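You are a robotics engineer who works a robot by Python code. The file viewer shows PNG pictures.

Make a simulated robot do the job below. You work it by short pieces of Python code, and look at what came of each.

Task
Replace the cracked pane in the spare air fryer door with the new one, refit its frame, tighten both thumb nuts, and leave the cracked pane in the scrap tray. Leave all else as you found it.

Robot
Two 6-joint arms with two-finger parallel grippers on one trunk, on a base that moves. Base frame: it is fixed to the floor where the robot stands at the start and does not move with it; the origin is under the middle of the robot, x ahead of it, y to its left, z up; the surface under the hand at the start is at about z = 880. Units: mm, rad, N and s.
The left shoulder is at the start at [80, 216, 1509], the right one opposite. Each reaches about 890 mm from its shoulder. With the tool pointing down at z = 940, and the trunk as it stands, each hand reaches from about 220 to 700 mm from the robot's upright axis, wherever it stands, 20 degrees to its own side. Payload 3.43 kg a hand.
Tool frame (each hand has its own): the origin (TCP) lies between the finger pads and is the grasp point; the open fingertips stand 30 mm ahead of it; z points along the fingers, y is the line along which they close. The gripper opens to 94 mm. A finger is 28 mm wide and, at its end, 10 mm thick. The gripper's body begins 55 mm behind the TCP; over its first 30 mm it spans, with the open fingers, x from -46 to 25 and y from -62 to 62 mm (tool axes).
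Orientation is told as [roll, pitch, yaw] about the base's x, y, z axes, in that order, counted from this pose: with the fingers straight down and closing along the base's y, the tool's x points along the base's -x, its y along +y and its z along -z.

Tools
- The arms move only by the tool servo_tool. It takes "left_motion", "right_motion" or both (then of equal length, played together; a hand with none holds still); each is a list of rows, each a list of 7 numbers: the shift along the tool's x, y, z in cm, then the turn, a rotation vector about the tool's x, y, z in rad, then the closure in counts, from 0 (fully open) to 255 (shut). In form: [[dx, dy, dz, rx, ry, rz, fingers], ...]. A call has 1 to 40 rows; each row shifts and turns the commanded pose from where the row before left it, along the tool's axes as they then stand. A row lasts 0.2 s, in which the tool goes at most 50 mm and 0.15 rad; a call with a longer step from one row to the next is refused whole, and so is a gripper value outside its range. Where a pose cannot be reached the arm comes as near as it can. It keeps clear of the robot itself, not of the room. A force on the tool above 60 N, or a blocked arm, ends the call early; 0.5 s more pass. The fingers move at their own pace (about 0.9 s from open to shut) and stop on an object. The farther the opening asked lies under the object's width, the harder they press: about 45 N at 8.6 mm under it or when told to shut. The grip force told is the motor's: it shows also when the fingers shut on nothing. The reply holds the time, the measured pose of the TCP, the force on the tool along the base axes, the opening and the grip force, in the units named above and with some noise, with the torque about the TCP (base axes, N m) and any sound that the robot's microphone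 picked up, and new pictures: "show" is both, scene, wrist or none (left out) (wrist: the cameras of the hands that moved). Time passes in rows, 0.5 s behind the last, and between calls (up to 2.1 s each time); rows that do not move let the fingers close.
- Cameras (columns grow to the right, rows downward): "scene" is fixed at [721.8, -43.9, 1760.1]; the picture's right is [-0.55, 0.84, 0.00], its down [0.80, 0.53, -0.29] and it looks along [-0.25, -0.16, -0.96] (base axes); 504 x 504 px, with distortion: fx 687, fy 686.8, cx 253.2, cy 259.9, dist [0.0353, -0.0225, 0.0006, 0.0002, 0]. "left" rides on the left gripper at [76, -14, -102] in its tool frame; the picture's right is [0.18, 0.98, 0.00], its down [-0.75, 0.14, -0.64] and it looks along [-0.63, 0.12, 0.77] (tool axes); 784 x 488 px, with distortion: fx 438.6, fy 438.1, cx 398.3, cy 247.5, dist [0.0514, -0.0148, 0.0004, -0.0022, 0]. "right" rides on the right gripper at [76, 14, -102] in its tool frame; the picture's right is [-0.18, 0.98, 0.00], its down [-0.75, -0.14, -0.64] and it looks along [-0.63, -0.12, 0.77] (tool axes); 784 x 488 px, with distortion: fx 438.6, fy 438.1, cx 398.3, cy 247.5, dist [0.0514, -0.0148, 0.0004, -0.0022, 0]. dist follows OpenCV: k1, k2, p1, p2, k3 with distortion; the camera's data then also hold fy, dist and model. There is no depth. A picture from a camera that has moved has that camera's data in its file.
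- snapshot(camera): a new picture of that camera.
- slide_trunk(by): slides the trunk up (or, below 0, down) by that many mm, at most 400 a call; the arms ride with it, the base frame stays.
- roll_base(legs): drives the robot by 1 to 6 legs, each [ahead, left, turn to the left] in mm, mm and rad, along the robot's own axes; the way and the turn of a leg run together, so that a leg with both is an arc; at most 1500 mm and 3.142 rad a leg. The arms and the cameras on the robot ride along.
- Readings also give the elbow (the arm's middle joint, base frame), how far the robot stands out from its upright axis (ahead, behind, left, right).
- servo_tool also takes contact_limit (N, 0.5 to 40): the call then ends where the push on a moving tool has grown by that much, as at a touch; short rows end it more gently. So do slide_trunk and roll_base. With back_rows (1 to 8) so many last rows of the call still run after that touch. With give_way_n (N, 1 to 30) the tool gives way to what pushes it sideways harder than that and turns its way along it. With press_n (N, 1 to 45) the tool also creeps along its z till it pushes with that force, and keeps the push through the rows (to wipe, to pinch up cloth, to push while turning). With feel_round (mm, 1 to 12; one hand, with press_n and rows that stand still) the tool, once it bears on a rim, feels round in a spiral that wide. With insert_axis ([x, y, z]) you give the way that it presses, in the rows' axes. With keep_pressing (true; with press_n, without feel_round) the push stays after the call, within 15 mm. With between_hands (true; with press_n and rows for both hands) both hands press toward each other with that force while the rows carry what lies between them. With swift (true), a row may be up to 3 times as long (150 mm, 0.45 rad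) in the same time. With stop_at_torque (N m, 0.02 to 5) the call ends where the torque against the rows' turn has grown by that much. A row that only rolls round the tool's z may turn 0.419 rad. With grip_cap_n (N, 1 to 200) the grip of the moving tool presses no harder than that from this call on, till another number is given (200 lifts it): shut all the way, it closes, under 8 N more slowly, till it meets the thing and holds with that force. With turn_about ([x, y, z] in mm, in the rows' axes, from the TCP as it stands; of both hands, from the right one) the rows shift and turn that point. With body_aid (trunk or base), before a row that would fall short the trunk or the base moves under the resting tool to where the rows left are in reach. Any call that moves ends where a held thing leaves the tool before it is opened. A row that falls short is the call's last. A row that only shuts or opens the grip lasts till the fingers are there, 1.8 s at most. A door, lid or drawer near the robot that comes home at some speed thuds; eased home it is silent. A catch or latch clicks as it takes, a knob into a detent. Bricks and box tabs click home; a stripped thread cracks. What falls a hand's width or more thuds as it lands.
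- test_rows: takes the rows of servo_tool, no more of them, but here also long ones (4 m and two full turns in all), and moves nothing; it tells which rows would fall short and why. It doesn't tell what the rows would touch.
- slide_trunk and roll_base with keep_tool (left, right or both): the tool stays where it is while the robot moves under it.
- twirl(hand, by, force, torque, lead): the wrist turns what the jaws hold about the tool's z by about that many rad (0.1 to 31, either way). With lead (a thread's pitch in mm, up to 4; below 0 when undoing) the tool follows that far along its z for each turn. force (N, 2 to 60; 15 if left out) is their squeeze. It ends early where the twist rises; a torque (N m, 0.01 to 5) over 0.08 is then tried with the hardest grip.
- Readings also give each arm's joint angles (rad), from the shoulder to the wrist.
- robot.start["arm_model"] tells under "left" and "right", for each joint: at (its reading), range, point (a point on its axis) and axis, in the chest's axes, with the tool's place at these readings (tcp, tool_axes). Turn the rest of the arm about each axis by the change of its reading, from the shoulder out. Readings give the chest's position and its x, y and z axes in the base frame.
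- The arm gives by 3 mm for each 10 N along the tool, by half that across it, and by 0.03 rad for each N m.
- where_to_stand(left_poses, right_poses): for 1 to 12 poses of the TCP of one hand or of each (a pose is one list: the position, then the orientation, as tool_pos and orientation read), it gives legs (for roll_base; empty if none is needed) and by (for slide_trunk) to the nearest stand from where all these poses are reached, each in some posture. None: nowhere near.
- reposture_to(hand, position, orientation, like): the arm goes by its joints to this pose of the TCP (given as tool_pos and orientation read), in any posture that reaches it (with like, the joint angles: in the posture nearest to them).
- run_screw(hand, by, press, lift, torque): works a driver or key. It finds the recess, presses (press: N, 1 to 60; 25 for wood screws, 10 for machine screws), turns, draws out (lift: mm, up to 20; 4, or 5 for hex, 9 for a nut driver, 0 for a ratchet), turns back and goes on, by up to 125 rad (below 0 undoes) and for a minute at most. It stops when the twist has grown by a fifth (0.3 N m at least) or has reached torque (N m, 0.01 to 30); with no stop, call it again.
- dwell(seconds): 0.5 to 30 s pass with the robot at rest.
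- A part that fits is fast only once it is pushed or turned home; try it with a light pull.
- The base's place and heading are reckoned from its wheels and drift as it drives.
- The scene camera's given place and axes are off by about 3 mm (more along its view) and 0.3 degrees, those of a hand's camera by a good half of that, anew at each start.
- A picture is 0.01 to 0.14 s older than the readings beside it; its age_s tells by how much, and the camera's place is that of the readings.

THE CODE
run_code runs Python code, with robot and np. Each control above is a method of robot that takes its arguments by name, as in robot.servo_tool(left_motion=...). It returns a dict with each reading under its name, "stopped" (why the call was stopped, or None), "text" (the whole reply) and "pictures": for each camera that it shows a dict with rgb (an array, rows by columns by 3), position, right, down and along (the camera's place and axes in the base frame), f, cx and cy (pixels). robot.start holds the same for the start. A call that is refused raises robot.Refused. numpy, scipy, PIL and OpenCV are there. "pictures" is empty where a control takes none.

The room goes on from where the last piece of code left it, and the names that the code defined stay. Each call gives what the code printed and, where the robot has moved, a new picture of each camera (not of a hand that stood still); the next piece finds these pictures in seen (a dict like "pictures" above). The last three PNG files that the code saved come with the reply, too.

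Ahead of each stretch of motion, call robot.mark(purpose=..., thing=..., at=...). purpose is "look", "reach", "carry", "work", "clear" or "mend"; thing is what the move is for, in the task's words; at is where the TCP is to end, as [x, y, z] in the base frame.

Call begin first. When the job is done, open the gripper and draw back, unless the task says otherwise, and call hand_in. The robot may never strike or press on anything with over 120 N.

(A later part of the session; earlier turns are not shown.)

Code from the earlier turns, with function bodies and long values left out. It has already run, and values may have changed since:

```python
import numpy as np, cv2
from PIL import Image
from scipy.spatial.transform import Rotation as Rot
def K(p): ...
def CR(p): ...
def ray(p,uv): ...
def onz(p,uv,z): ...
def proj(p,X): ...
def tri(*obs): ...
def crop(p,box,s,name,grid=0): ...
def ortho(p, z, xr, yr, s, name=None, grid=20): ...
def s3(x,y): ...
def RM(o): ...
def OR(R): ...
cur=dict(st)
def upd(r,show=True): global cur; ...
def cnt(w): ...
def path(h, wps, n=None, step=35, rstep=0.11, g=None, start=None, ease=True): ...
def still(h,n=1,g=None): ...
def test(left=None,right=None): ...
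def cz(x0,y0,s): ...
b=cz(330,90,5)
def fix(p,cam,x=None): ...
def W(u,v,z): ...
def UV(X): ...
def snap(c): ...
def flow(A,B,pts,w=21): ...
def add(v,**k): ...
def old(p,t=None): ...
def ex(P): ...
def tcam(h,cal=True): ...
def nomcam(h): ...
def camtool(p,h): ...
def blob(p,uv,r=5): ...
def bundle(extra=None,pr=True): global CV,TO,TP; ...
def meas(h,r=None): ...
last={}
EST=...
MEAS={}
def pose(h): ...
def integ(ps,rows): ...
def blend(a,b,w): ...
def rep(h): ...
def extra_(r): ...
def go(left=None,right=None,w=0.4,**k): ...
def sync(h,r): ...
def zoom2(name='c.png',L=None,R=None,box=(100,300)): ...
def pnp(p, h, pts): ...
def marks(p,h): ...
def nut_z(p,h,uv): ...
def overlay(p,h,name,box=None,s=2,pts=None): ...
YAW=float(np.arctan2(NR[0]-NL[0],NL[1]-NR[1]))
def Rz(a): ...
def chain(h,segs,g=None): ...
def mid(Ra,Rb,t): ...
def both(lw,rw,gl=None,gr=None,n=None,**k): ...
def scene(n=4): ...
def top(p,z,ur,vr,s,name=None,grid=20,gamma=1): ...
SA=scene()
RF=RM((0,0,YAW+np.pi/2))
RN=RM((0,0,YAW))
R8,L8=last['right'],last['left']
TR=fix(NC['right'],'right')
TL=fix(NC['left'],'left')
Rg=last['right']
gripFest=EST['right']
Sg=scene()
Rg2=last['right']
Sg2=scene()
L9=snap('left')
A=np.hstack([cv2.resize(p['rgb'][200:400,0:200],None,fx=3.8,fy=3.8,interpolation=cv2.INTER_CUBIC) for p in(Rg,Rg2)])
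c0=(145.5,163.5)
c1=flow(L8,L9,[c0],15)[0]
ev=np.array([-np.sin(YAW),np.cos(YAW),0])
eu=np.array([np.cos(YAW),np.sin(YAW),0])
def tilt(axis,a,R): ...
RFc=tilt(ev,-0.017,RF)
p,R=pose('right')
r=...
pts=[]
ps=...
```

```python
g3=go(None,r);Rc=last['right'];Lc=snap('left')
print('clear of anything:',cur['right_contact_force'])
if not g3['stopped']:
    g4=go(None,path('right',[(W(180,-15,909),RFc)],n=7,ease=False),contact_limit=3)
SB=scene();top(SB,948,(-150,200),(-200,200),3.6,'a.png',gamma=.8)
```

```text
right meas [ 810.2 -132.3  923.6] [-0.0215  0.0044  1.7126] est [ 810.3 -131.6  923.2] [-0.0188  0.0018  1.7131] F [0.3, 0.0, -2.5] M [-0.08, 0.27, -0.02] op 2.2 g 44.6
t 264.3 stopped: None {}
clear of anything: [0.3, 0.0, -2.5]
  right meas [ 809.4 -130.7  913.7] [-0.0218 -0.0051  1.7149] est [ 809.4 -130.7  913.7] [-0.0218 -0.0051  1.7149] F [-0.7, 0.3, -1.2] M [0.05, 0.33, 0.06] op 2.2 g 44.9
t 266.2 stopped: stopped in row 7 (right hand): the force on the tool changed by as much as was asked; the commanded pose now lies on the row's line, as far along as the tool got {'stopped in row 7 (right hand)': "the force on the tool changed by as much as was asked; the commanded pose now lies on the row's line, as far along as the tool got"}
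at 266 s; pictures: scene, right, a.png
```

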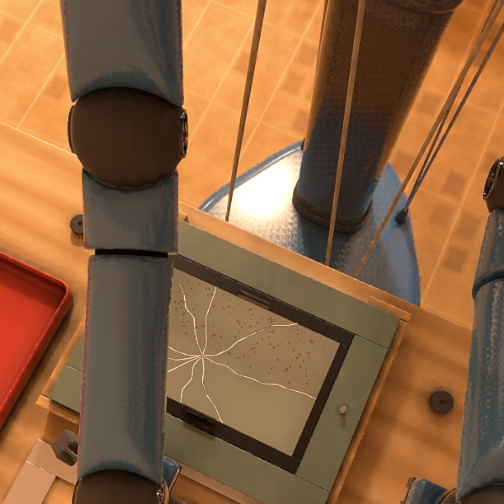

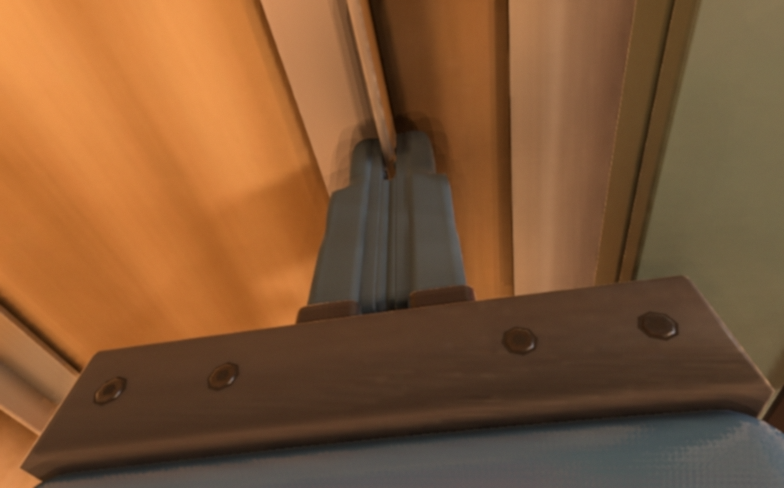

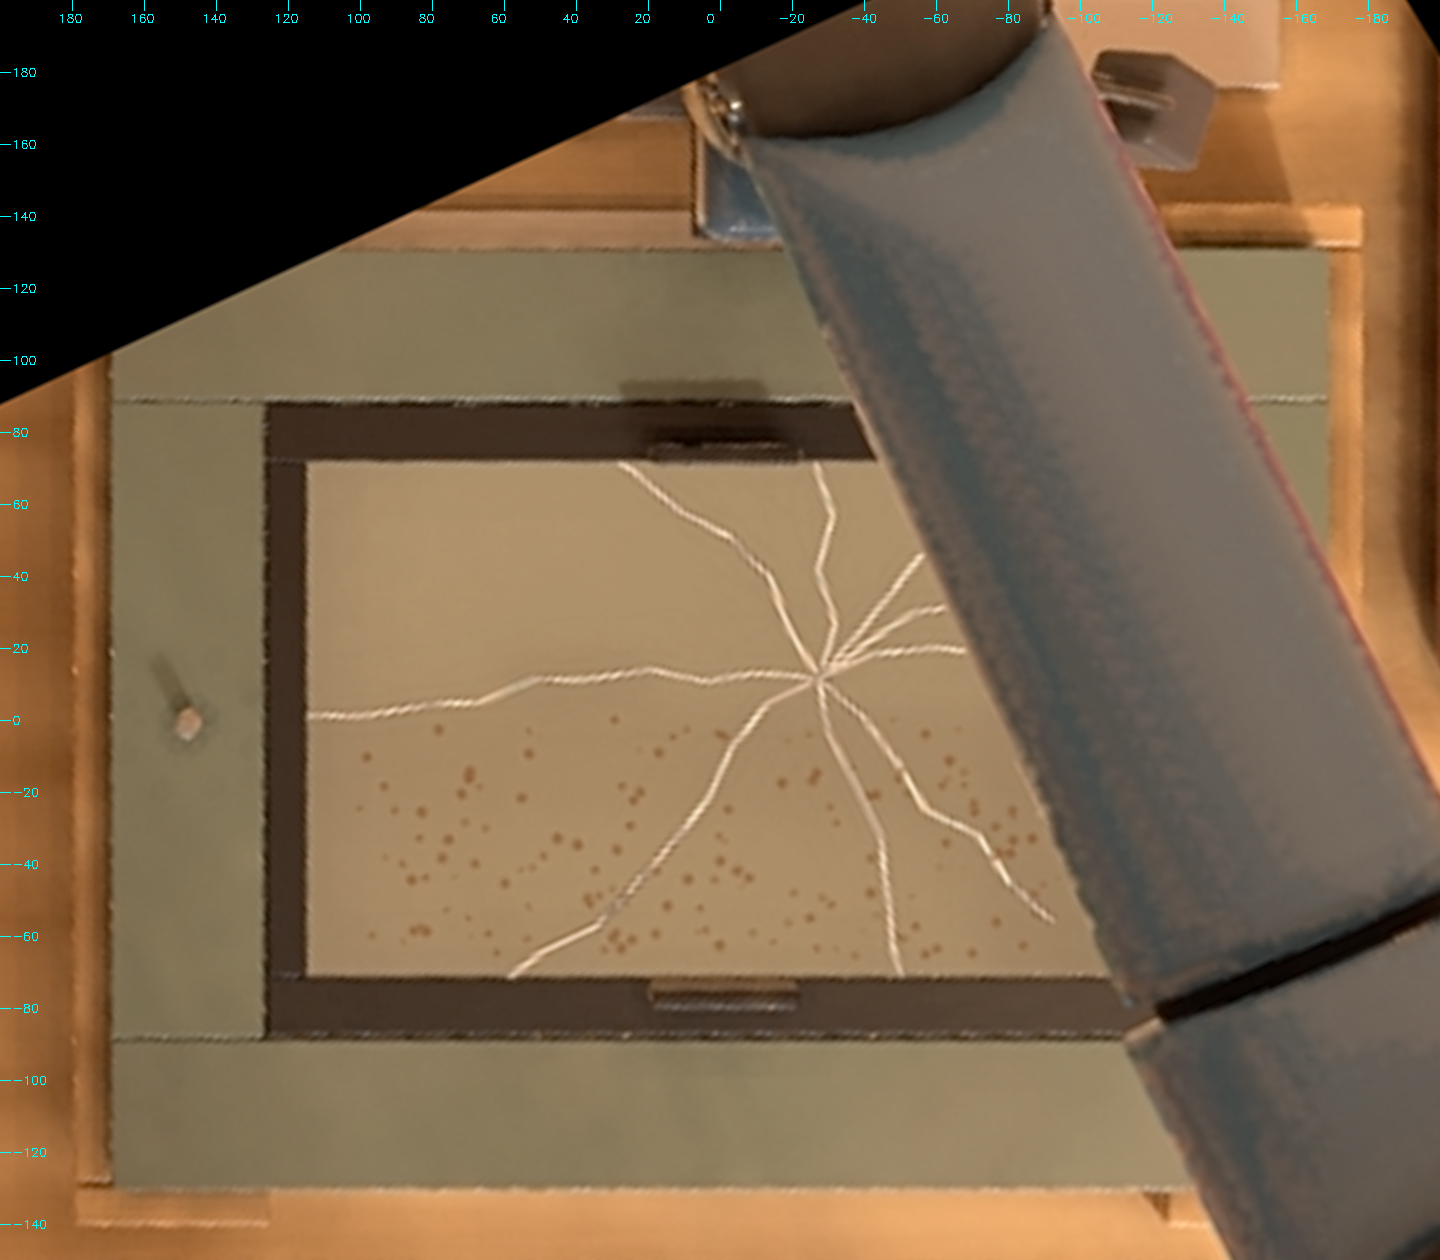

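```python
putF=MEAS['right'];RputF=last['right'];SputF=SB
robot.mark(purpose="clear",thing="frame",at=[float(x) for x in W(180,-15,945)])
p,R=pose('right')
g5=go(None,still('right',2,cnt(22))+path('right',[(p+[0,0,30],RF)],n=2,g=cnt(22),ease=False));Rrel=last['right'];Lrel=snap('left')
r=chain('right',[dict(wps=[(W(165,-14,1000),RF),(W(70,-8,1014),RF),(W(-62,-1,1010),RF),(W(-74.3,0,995),RF)],n=13),dict(wps=[(W(-74.3,0,982),RF)],n=2,ease=False)],g=cnt(20))
l=path('left',[(W(190,243,995),RN),(W(234,237,958),RN)],n=len(r),g=cnt(24))
test(l,r)
robot.mark(purpose="reach",thing="cracked pane (by its near tab); left hand toward the new pane",at=[float(x) for x in W(-74.3,0,982)])
g6=go(l,r);R10,L10=last['right'],last['left'];SC=scene()
crop(R10,(250,0,530,330),4,'a.png',20);crop(L10,(250,0,530,330),4,'b.png',20)
```

```text
right meas [ 809.7 -129.7  945. ] [0.0041 0.0078 1.7169] est [ 809.5 -130.3  944.2] [0.0016 0.0031 1.7148] F [-0.1, 0.3, 0.2] M [0.01, -0.02, -0.01] op 22.6 g 0.1
t 267.9 stopped: None {}
every row is in reach
  left meas [827.4 127.3 959. ] [ 0.0041 -0.0001  0.1497] est [827.7 126.5 958.4] [ 0.0016 -0.      0.1455] F [0.0, -0.3, 0.8] M [0.03, -0.05, 0.02] op 24.2 g 0.0
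  right meas [ 557.1 -153.5  983.2] [0.0004 0.0073 1.7147] est [ 556.7 -152.9  982.5] [0.0002 0.0029 1.714 ] F [0.7, 0.1, 0.3] M [-0.01, -0.01, 0.0] op 20.7 g 0.1
t 271.4 stopped: None {}
at 271 s; pictures: scene, right, left, a.png, b.png
```

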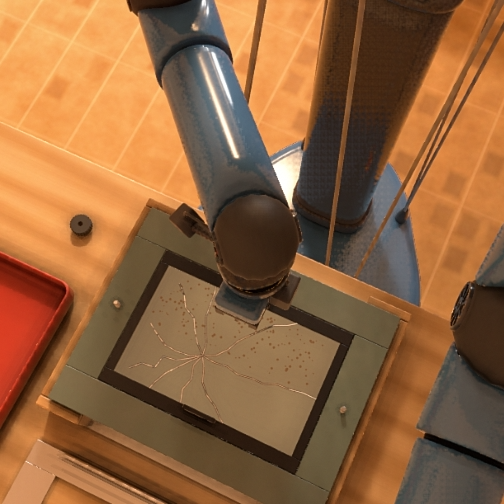

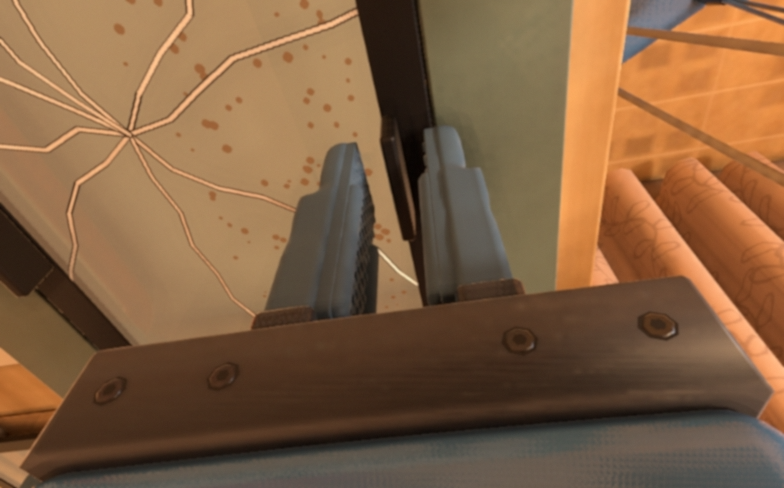

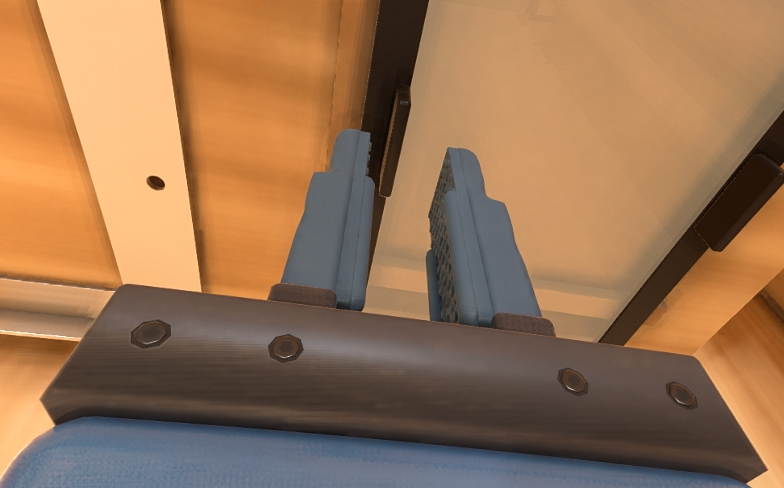

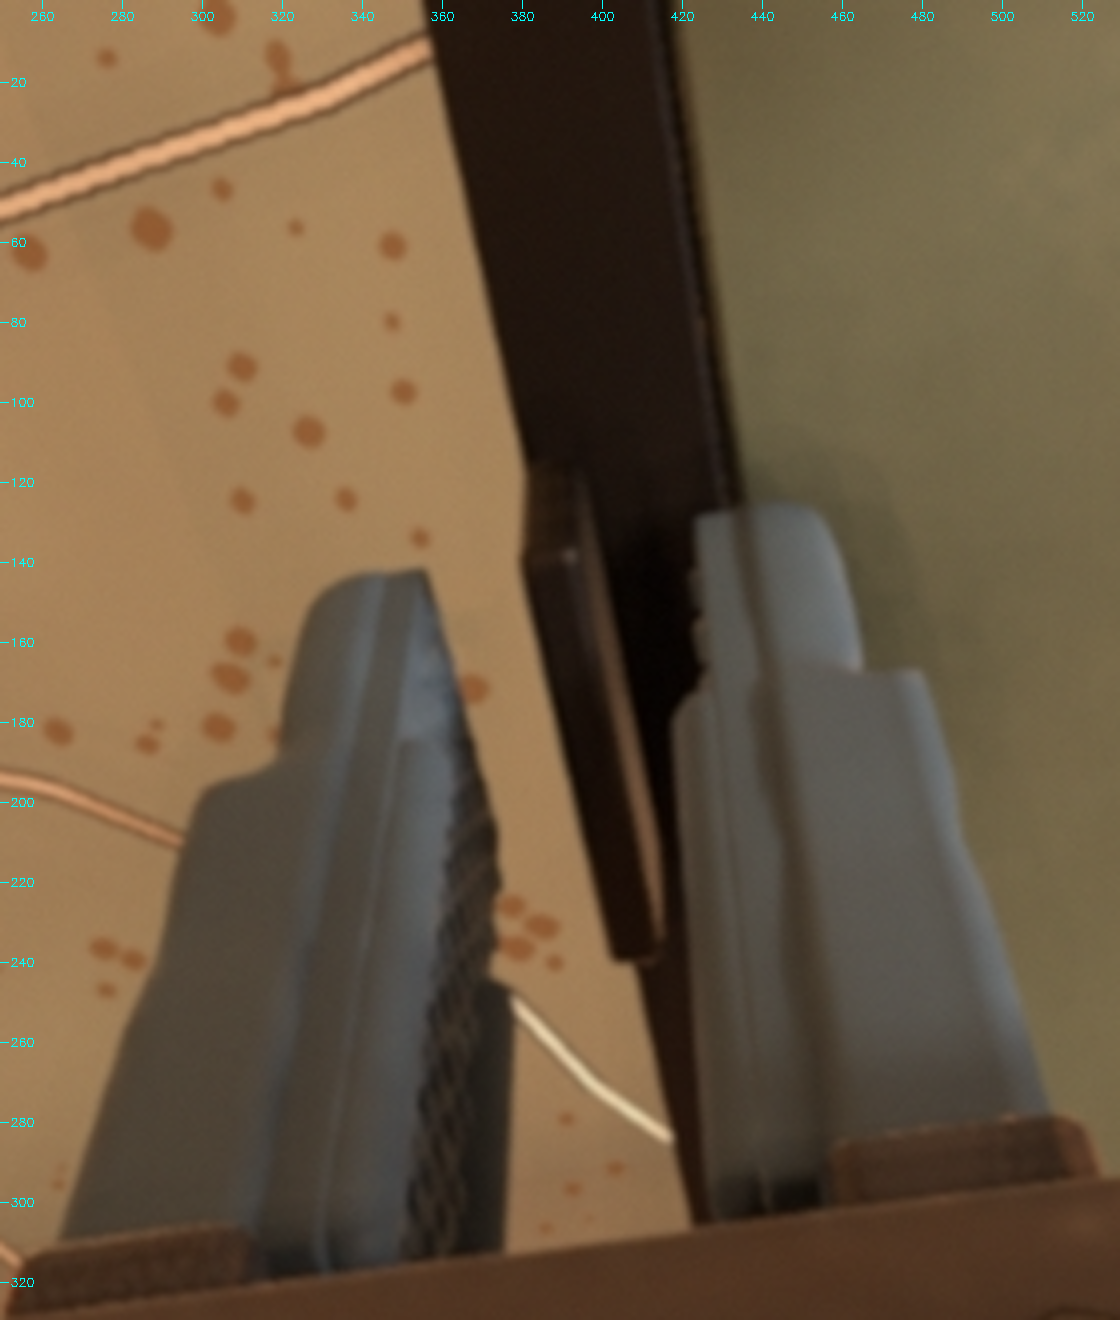

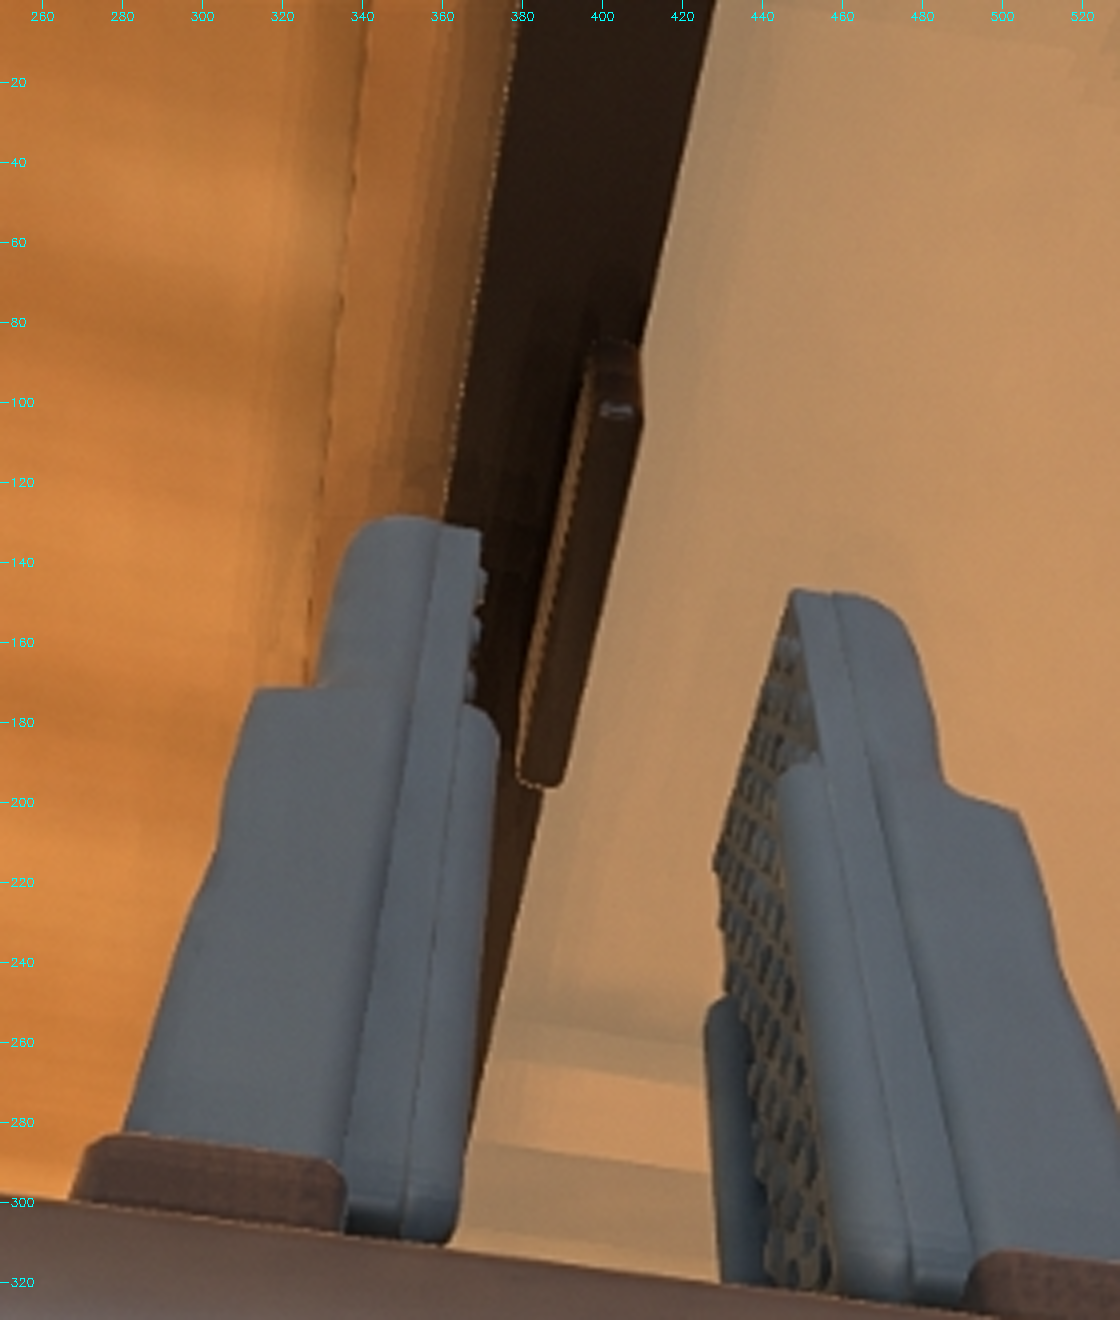

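```python
t=cz(250,0,4)
print('R tab',[onz(TR,uv,982.7-963.5).round(1) for uv in(t(524,562),t(580,555),t(612,962),t(660,960))])
print('L tab',[UV(onz(fix(L10,'left'),uv,911.5)) for uv in(t(598,410),t(643,414),t(518,785),t(563,788))])
print('L tab tri',UV(tri((fix(L10,'left'),t(620,410)),(CV['L1'],b(318,622)))[0]),tri((fix(L10,'left'),t(540,787)),(CV['L1'],b(270,723))))
print('L glass edge',[UV(onz(fix(L10,'left'),uv,897)) for uv in(t(716,2),t(643,340),t(543,793),t(470,1130))],'rim outer',[UV(onz(fix(L10,'left'),uv,897)) for uv in(t(518,2),t(444,510))])
print('tray corner',[UV(tri(*o)[0]) for o in[((CV['R1'],(352,60)),(SA,s3(203,852))),((CV['R3'],(250,124)),(SA,s3(203,852)))]])
top(CV['R1'],915,(-40,340),(-480,-190),3,'a.png');top(CV['R1'],883,(-40,340),(-480,-190),3,'b.png')
A=np.hstack([top(p,915,(-40,200),(-480,-190),2.5) for p in(CV['R3'],SA)]);Image.fromarray(A).save('c.png')
```

```text
R tab [array([17.9, -1.8, 19.2]), array([17.7,  2.5, 19.2]), array([-21.1,  -2.1,  19.2]), array([-21.6,   2.1,  19.2])]
L tab [array([215.6, 234.1, 911.5]), array([215.1, 238.1, 911.5]), array([255.2, 233.8, 911.5]), array([254.7, 238.3, 911.5])]
L tab tri [213.9 236.1 914.5] (array([846.5, 127.8, 914.9]), [0.5, 0.5])
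L glass edge [array([185.9, 238.3, 897. ]), array([213.9, 238.2, 897. ]), array([265.2, 237.8, 897. ]), array([319.1, 237.8, 897. ])] rim outer [array([189.1, 222.2, 897. ]), array([234.1, 222.3, 897. ])]
tray corner [array([  -1. , -221.8,  920.7]), array([  -0.6, -222.7,  921.3])]
at 271 s; pictures: a.png, b.png, c.png
```

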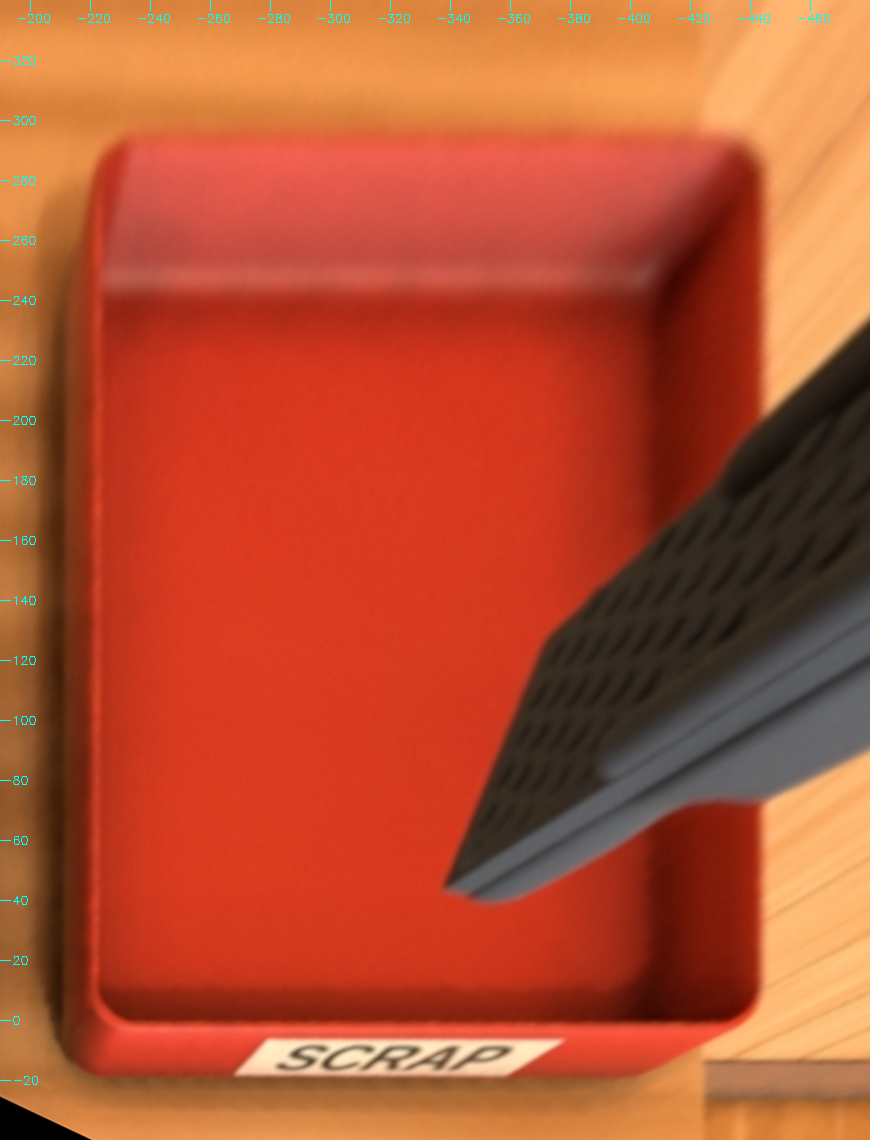

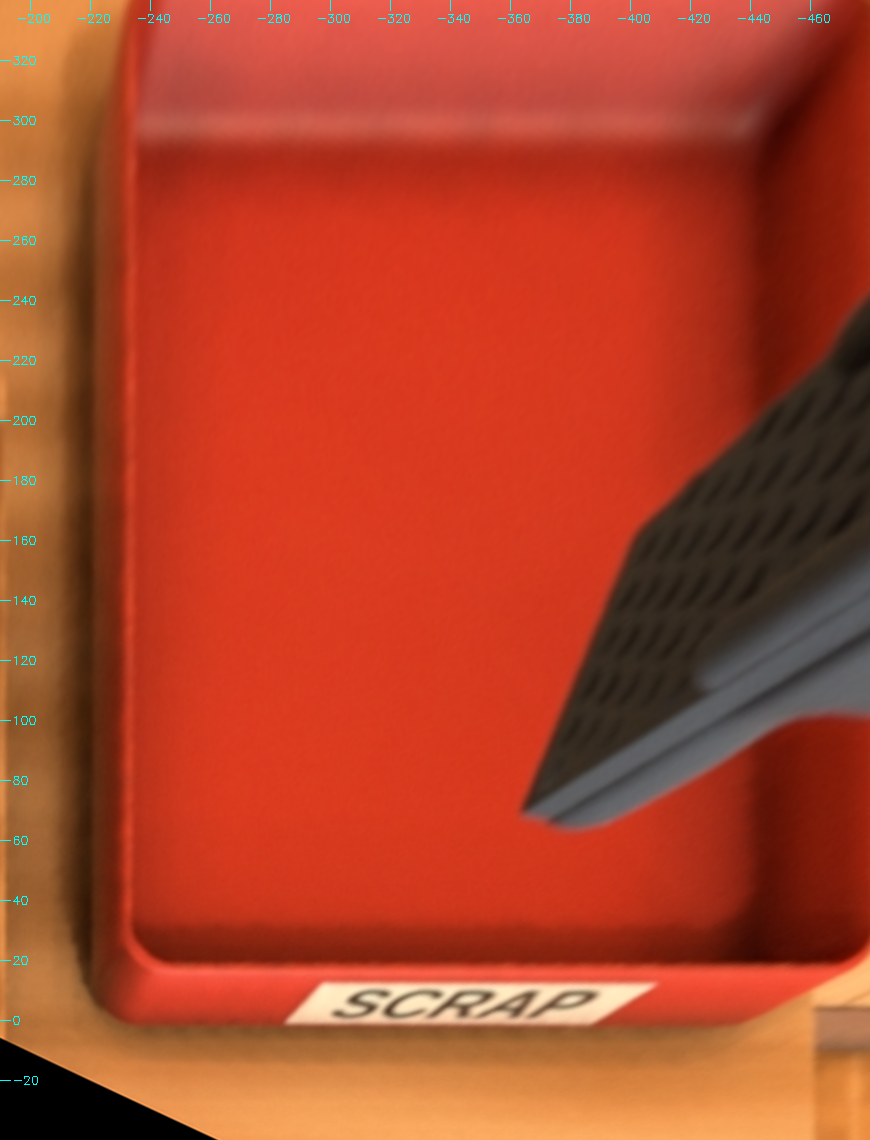

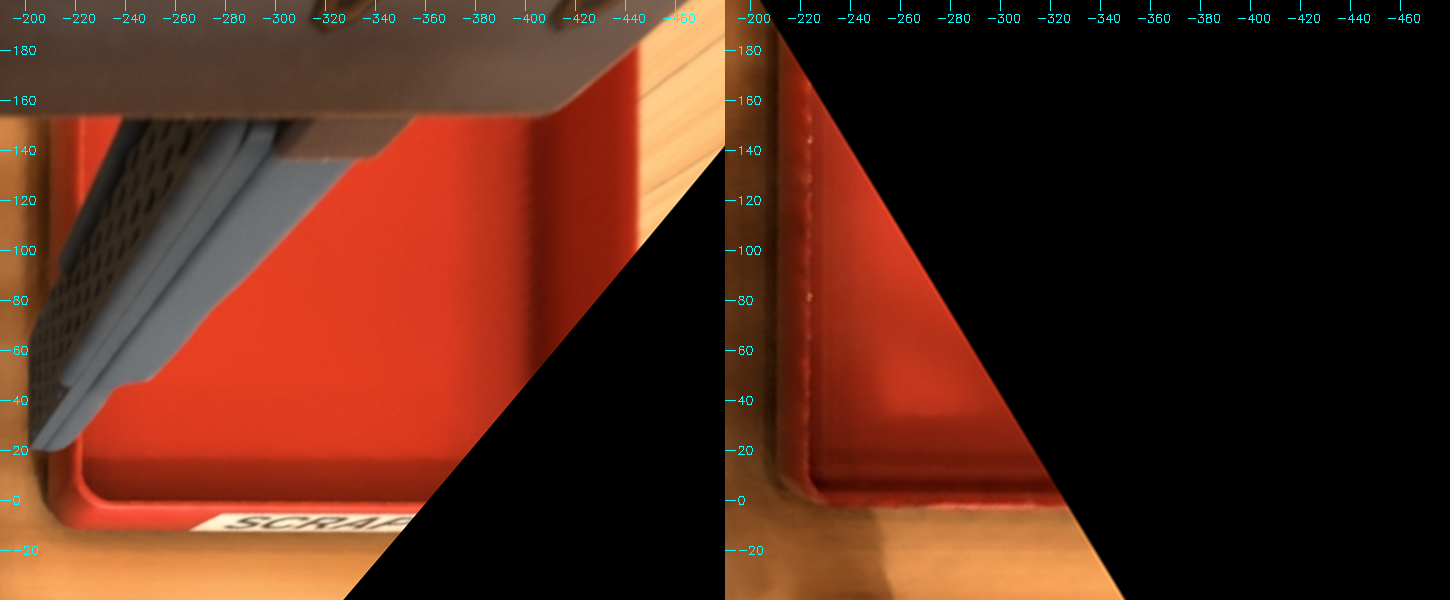

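```python
r=path('right',[(W(-74.4,0.8,981.5),RF)],n=1,g=255)+still('right',3,255)
l=path('left',[(W(234,236.1,930.3),RN)],n=4)
g7=go(l,r);Rp0=last['right'];gripP=EST['right'];L11=last['left']
robot.mark(purpose="carry",thing="cracked pane",at=[float(x) for x in W(148,-260,922)])
p,R=pose('right');RPc=tilt(ev,-0.015,RF)
g8=go(None,path('right',[(p+[0,0,16],RPc)],n=6,ease=False)+still('right',2));Rp1=last['right']
SD=scene();A=np.vstack([top(S,949,(-120,120),(-180,180),3,gamma=.7) for S in(SC,SD)]);Image.fromarray(A).save('a.png')
crop(L11,(250,0,530,330),3,'b.png',20)
```

```text
left meas [827.  126.1 931.2] [ 0.004  -0.0018  0.1492] est [827.6 125.5 930.7] [ 0.0016 -0.0007  0.1453] F [0.4, -0.4, 0.2] M [-0.01, -0.01, -0.01] op 24.2 g 0.0
  right meas [ 557.5 -151.5  981.8] [ 0.0032 -0.0018  1.7164] est [ 556.8 -151.6  981.6] [ 0.0013 -0.0007  1.7147] F [0.4, 1.1, 1.6] M [-0.04, 0.0, 0.0] op 4.4 g 44.9
t 272.6 stopped: None {}
  right meas [ 556.6 -150.6  997.2] [-0.0106  0.0025  1.7066] est [ 556.7 -151.2  997.5] [-0.0133  0.001   1.7107] F [0.3, -0.9, -3.1] M [-0.02, 0.23, 0.02] op 4.4 g 45.1
t 274.3 stopped: None {'left_mean force': [0.55, 0.28, 0.2], 'right_mean force': [0.06, 0.19, -3.59]}
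at 274 s; pictures: scene, right, left, a.png, b.png
```

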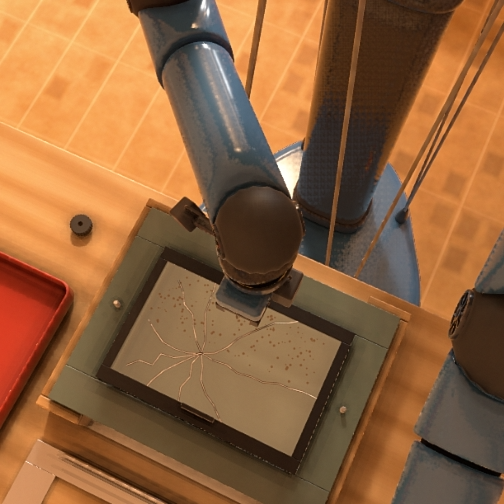

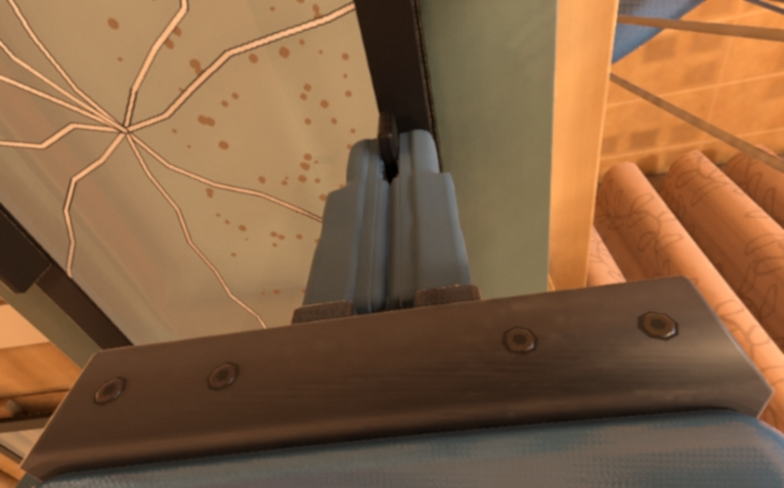

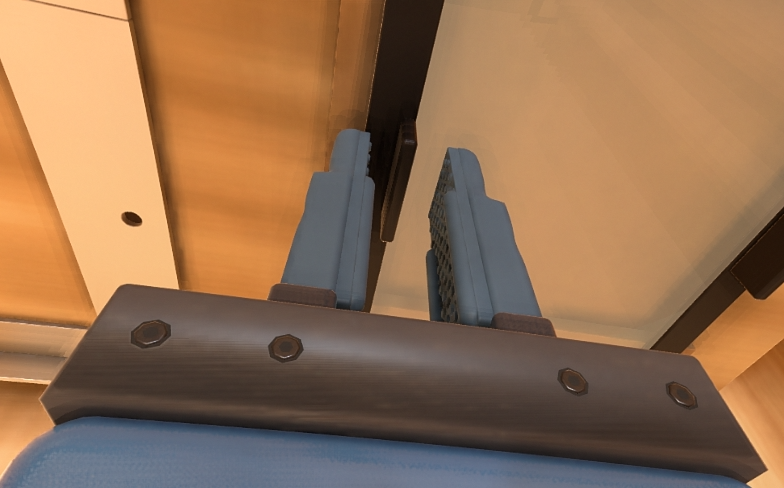

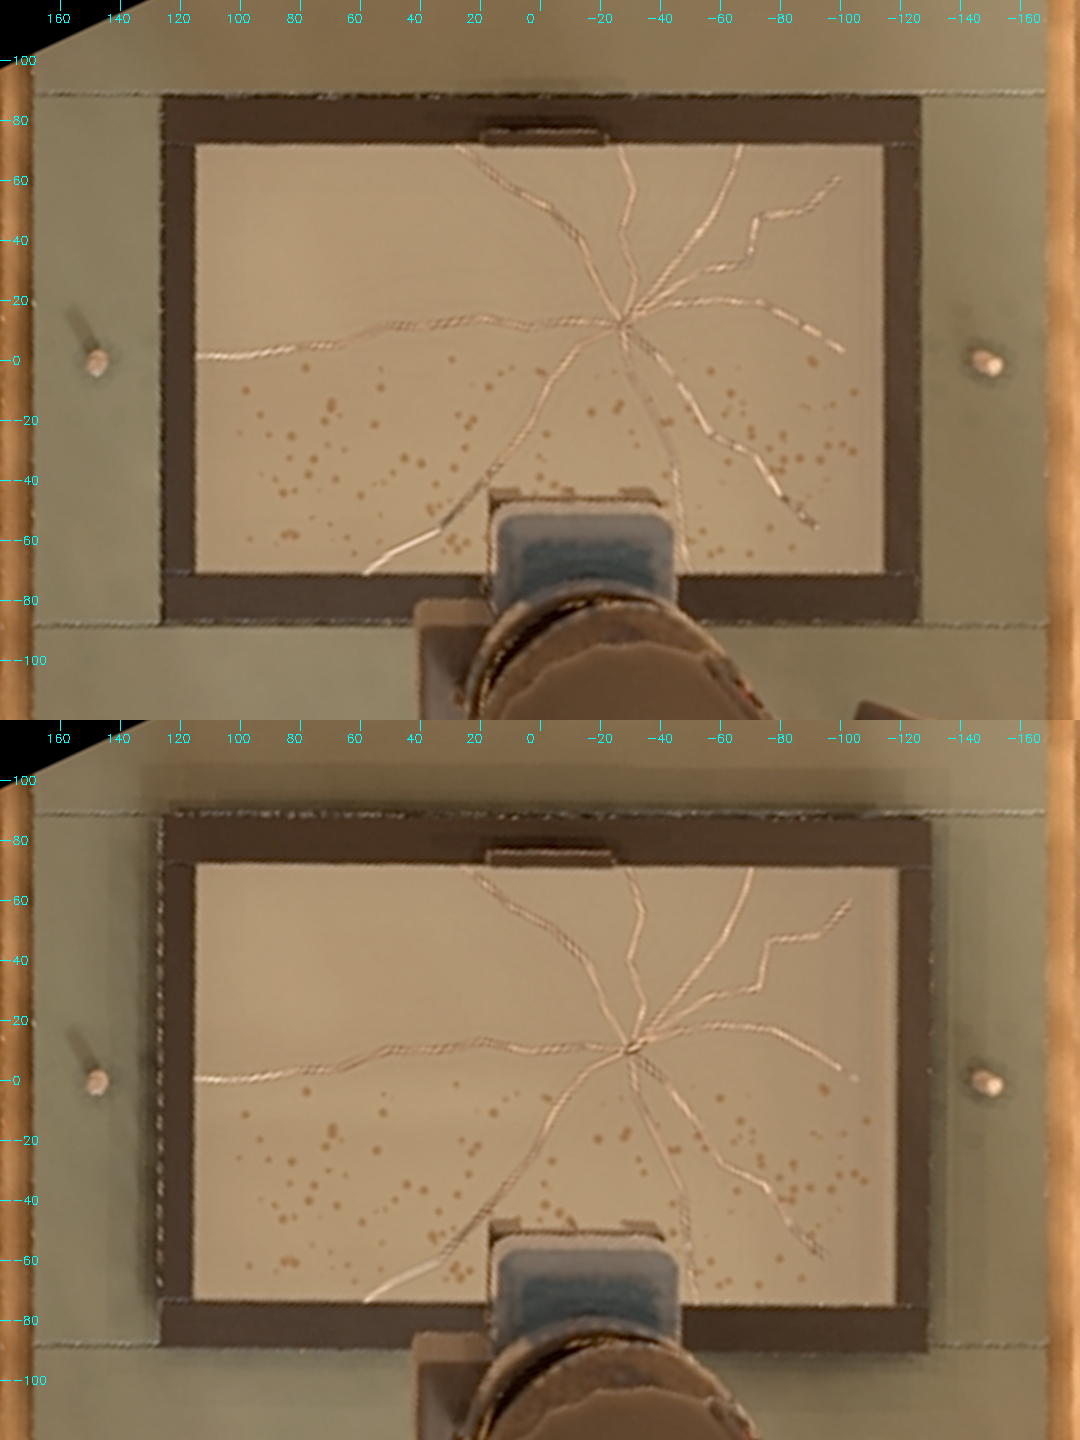

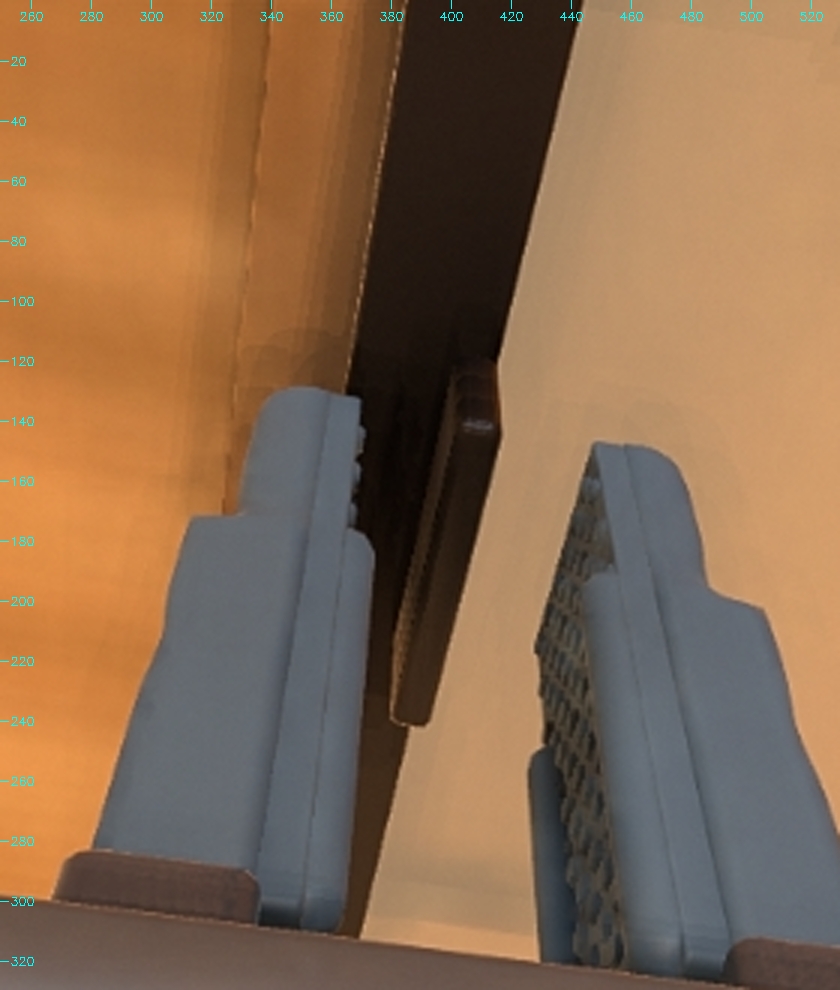

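```python
Rt=Rz(-np.pi/2)@RPc
r=chain('right',[dict(wps=[(W(-68,-6,1020),Rz(-.02)@RPc),(W(20,-105,1026),Rz(-.65)@RPc),(W(125,-232,1012),Rz(-1.42)@RPc),(W(148,-260,975),Rt),(W(148,-260,931),Rt)],n=21)])
ps=pose('right');pts=[]
for x in r: ps=integ(ps,[x]);pts.append([*UV(ps[0]),round(OR(ps[1])[2]-YAW,2)])
print(np.array(pts));test(None,r)
g9=go(None,r);Rtray=last['right']
```

```text
[[ -70.7    -2.7  1013.7     1.56]
 [ -62.3   -12.7  1021.3     1.49]
 [ -51.7   -24.7  1022.9     1.41]
 [ -39.5   -38.3  1024.1     1.32]
 [ -26.3   -52.9  1025.      1.23]
 [ -12.6   -68.1  1025.5     1.14]
 [   1.1   -83.5  1025.9     1.05]
 [  14.4   -98.5  1026.      0.96]
 [  26.7  -112.9  1026.      0.87]
 [  38.9  -127.2  1025.7     0.78]
 [  51.   -141.7  1025.      0.69]
 [  63.   -156.3  1024.      0.61]
 [  75.   -170.9  1022.6     0.52]
 [  87.   -185.6  1020.8     0.43]
 [  99.1  -200.4  1018.5     0.34]
 [ 111.3  -215.3  1015.7     0.25]
 [ 123.6  -230.3  1012.4     0.16]
 [ 138.9  -248.9   998.7     0.08]
 [ 148.   -260.    973.7    -0.  ]
 [ 148.   -260.    946.5    -0.  ]
 [ 148.   -260.    931.     -0.  ]]
every row is in reach
  right meas [ 814.5 -377.5  932. ] [-0.0092 -0.0068  0.1418] est [ 813.9 -377.9  931.4] [-0.0127 -0.0027  0.1423] F [-0.6, 0.0, -3.1] M [0.27, 0.05, -0.04] op 4.4 g 45.4
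t 279.1 stopped: None {}
at 279 s; pictures: scene, right
```

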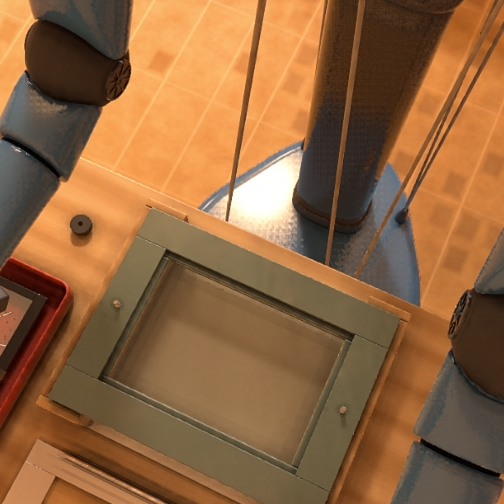

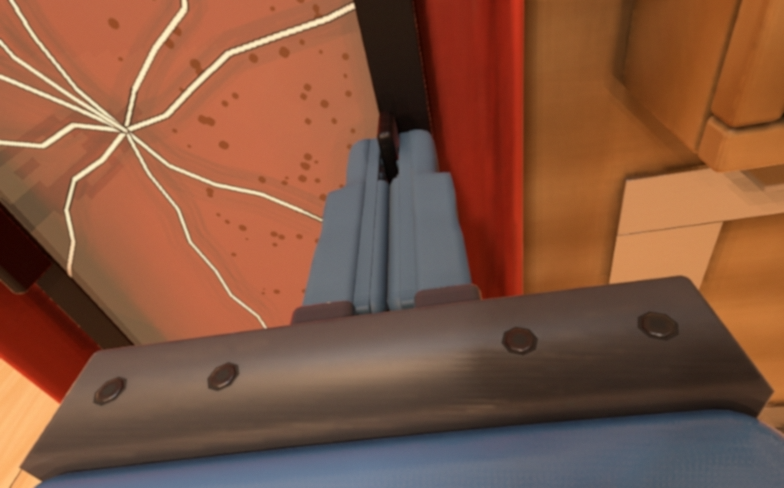

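```python
g10=go(None,path('right',[(W(148,-260,915),Rt)],n=8,ease=False),contact_limit=3)
SE=scene(6);top(SE,949,(-135,135),(-180,180),4.4,'a.png',gamma=.8)
t3=cz(250,0,3)
print('L tab',[onz(TL,uv,930.9-913).round(1) for uv in(t3(462,428),t3(501,432),t3(391,722),t3(430,724))])
print(UV(tri((fix(L11,'left'),t3(480,425)),(fix(L10,'left'),t(620,410)),(CV['L1'],b(318,622)))[0]),UV(tri((fix(L11,'left'),t3(410,724)),(fix(L10,'left'),t(540,787)),(CV['L1'],b(270,723)))[0]))
print('glass edge in tool',[onz(TL,uv,930.9-897.5).round(1) for uv in(t3(583,2),t3(498,358),t3(409,730),t3(360,935))])
```

```text
right meas [ 815.2 -377.3  923.3] [-0.0144 -0.0016  0.1434] est [ 815.2 -377.3  923.3] [-0.0144 -0.0016  0.1434] F [0.2, -0.8, -3.7] M [0.23, -0.04, -0.01] op 4.4 g 45.1
t 280.9 stopped: stopped in row 7 (right hand): the force on the tool changed by as much as was asked; the commanded pose now lies on the row's line, as far along as the tool got {'stopped in row 7 (right hand)': "the force on the tool changed by as much as was asked; the commanded pose now lies on the row's line, as far along as the tool got"}
L tab [array([18.5, -2.8, 17.9]), array([18.8,  1.1, 17.9]), array([-20.1,  -3.7,  17.9]), array([-19.5,   0.9,  17.9])]
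[213.5 236.  914.7] [252.  236.  915.1]
glass edge in tool [array([53.9,  1.4, 33.4]), array([19.7,  1. , 33.4]), array([-33.5,   0.4,  33.4]), array([-75.1,   0. ,  33.4])]
at 281 s; pictures: scene, right, a.png
```

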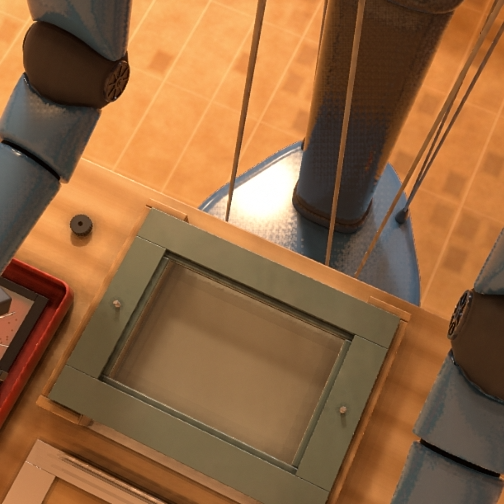

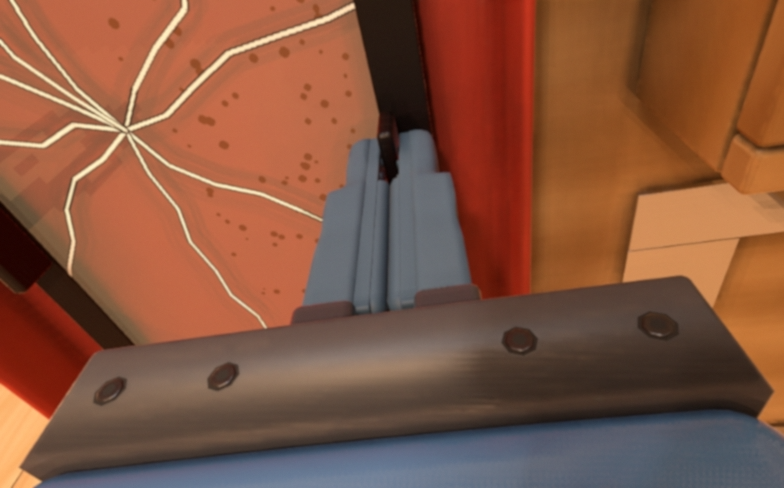

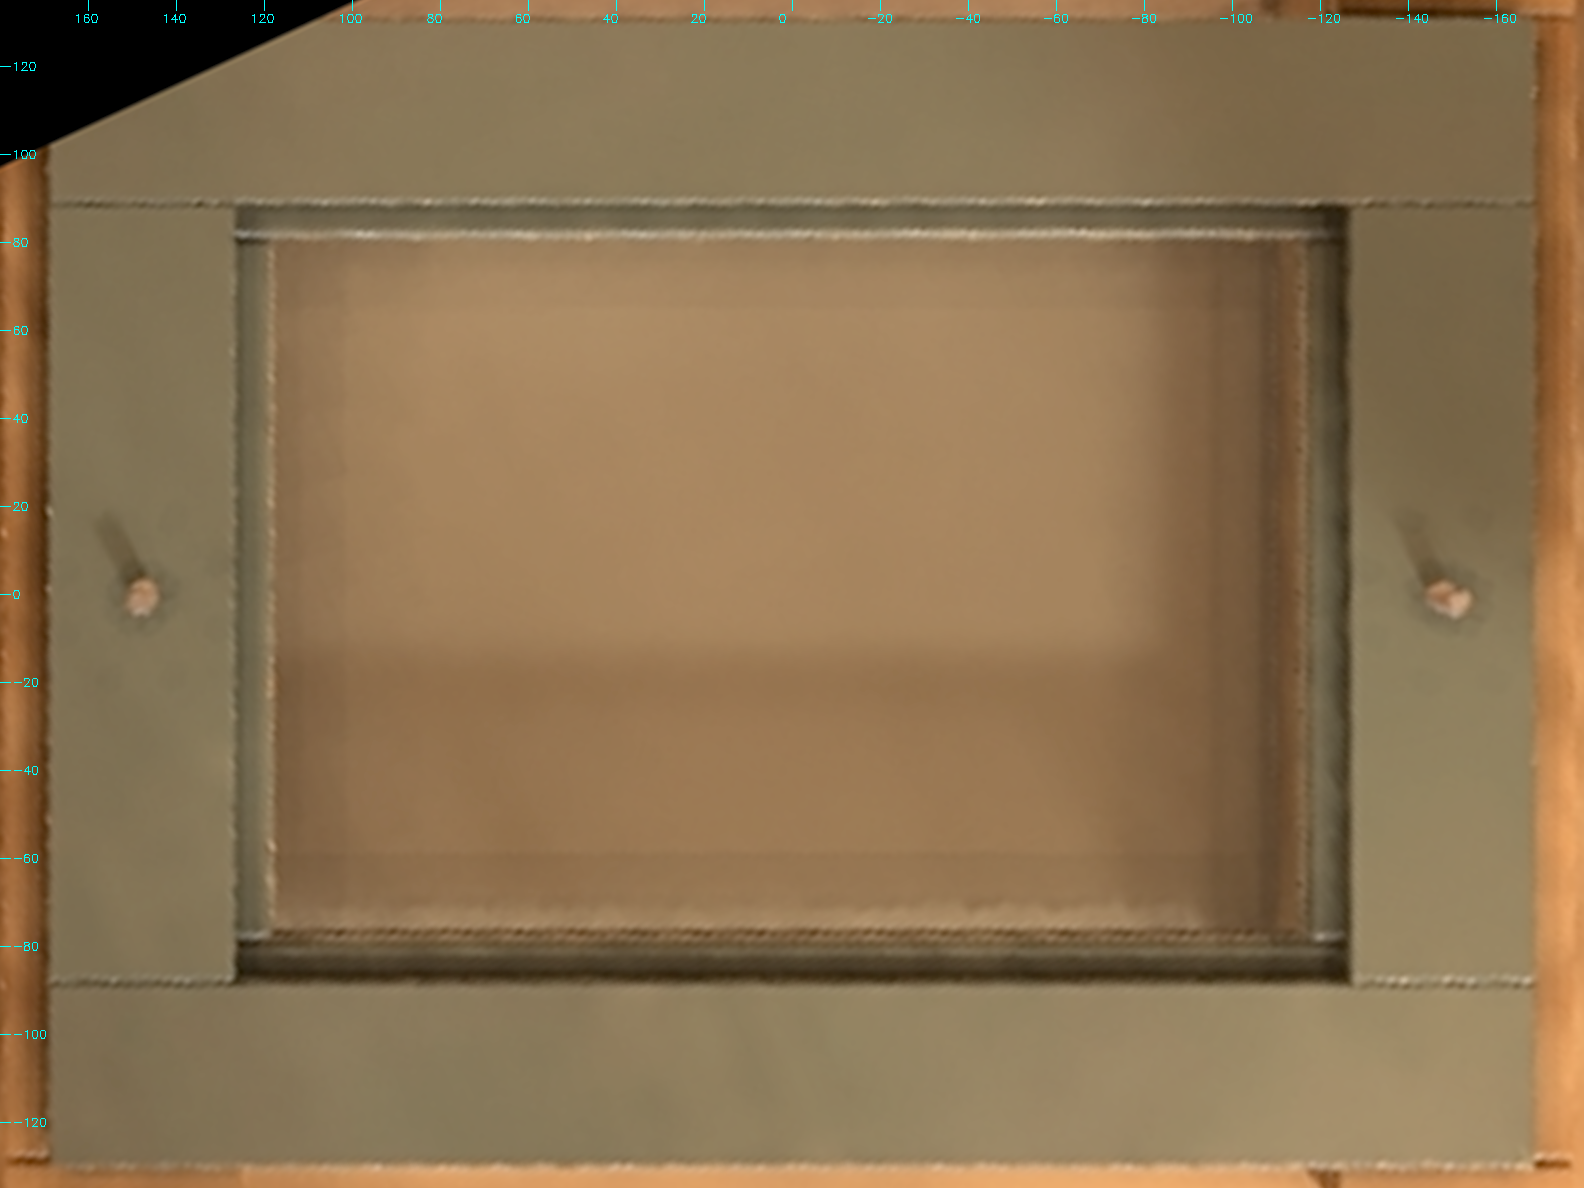

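```python
robot.mark(purpose="clear",thing="cracked pane (left hand shuts on the new pane)",at=[float(x) for x in W(148,-260,970)])
p,R=pose('right')
r=path('right',[(p+[0,0,-1.5],R)],n=1)+still('right',2,cnt(20));r+=path('right',[(p+[0,0,45],RN)],n=3,g=cnt(20),start=integ(pose('right'),r),ease=False)
Rn0=Rz(-0.006)@RN
l=path('left',[(W(233.6,235.4,930.7),Rn0)],n=1,g=255)+still('left',5,255)
g11=go(l,r);Ln0=last['left'];Rtray2=last['right'];gripN=EST['left']
robot.mark(purpose="carry",thing="new pane",at=[float(x) for x in W(-74.3,0,981.5)])
p,R=pose('left');Rnc=tilt(eu,0.015,Rn0)
l=path('left',[(p+[0,0,25],Rnc)],n=6,ease=False)+path('left',[(p+[0,0,60],Rnc)],n=3,start=(p+[0,0,25],Rnc),ease=False)
r=path('right',[(W(155,-245,1000),(0,0,YAW+.5)),(W(165,-215,1005),(0,0,YAW+1.1))],n=9,g=cnt(22))
g12=go(l,r);Ln1=last['left']
A=np.hstack([cv2.resize(p['rgb'][150:380,560:784],None,fx=3.4,fy=3.4,interpolation=cv2.INTER_CUBIC) for p in(Ln0,Ln1)]);Image.fromarray(A).save('a.png')
Image.fromarray(Rtray2['rgb']).save('b.png')
```

```text
left meas [826.  125.4 931.7] [ 0.0036 -0.001   0.1381] est [827.  124.8 931.1] [ 0.0015 -0.0004  0.1373] F [-0.4, 1.0, 0.0] M [-0.06, -0.08, -0.07] op 4.4 g 45.3
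  right meas [ 812.6 -377.6  968.1] [-0.0072  0.0023  0.1407] est [ 814.2 -377.4  968.2] [-0.0029  0.0009  0.1419] F [-0.2, 0.6, -0.3] M [-0.01, 0.02, 0.02] op 19.4 g 0.2
t 283.0 stopped: None {}
  left meas [827.8 123.1 991. ] [ 0.012  -0.0037  0.1402] est [827.3 124.1 991. ] [ 0.0138 -0.0014  0.1381] F [-0.1, 0.3, -4.0] M [-0.25, -0.01, -0.03] op 4.4 g 45.2
  right meas [ 823.7 -332.7 1004.4] [0.0016 0.004  1.2389] est [ 823.8 -331.8 1004.7] [0.0007 0.0016 1.2412] F [-0.2, 0.0, 1.1] M [0.02, 0.02, -0.03] op 21.4 g 0.2
t 285.9 stopped: None {}
at 286 s; pictures: scene, right, left, a.png, b.png
```

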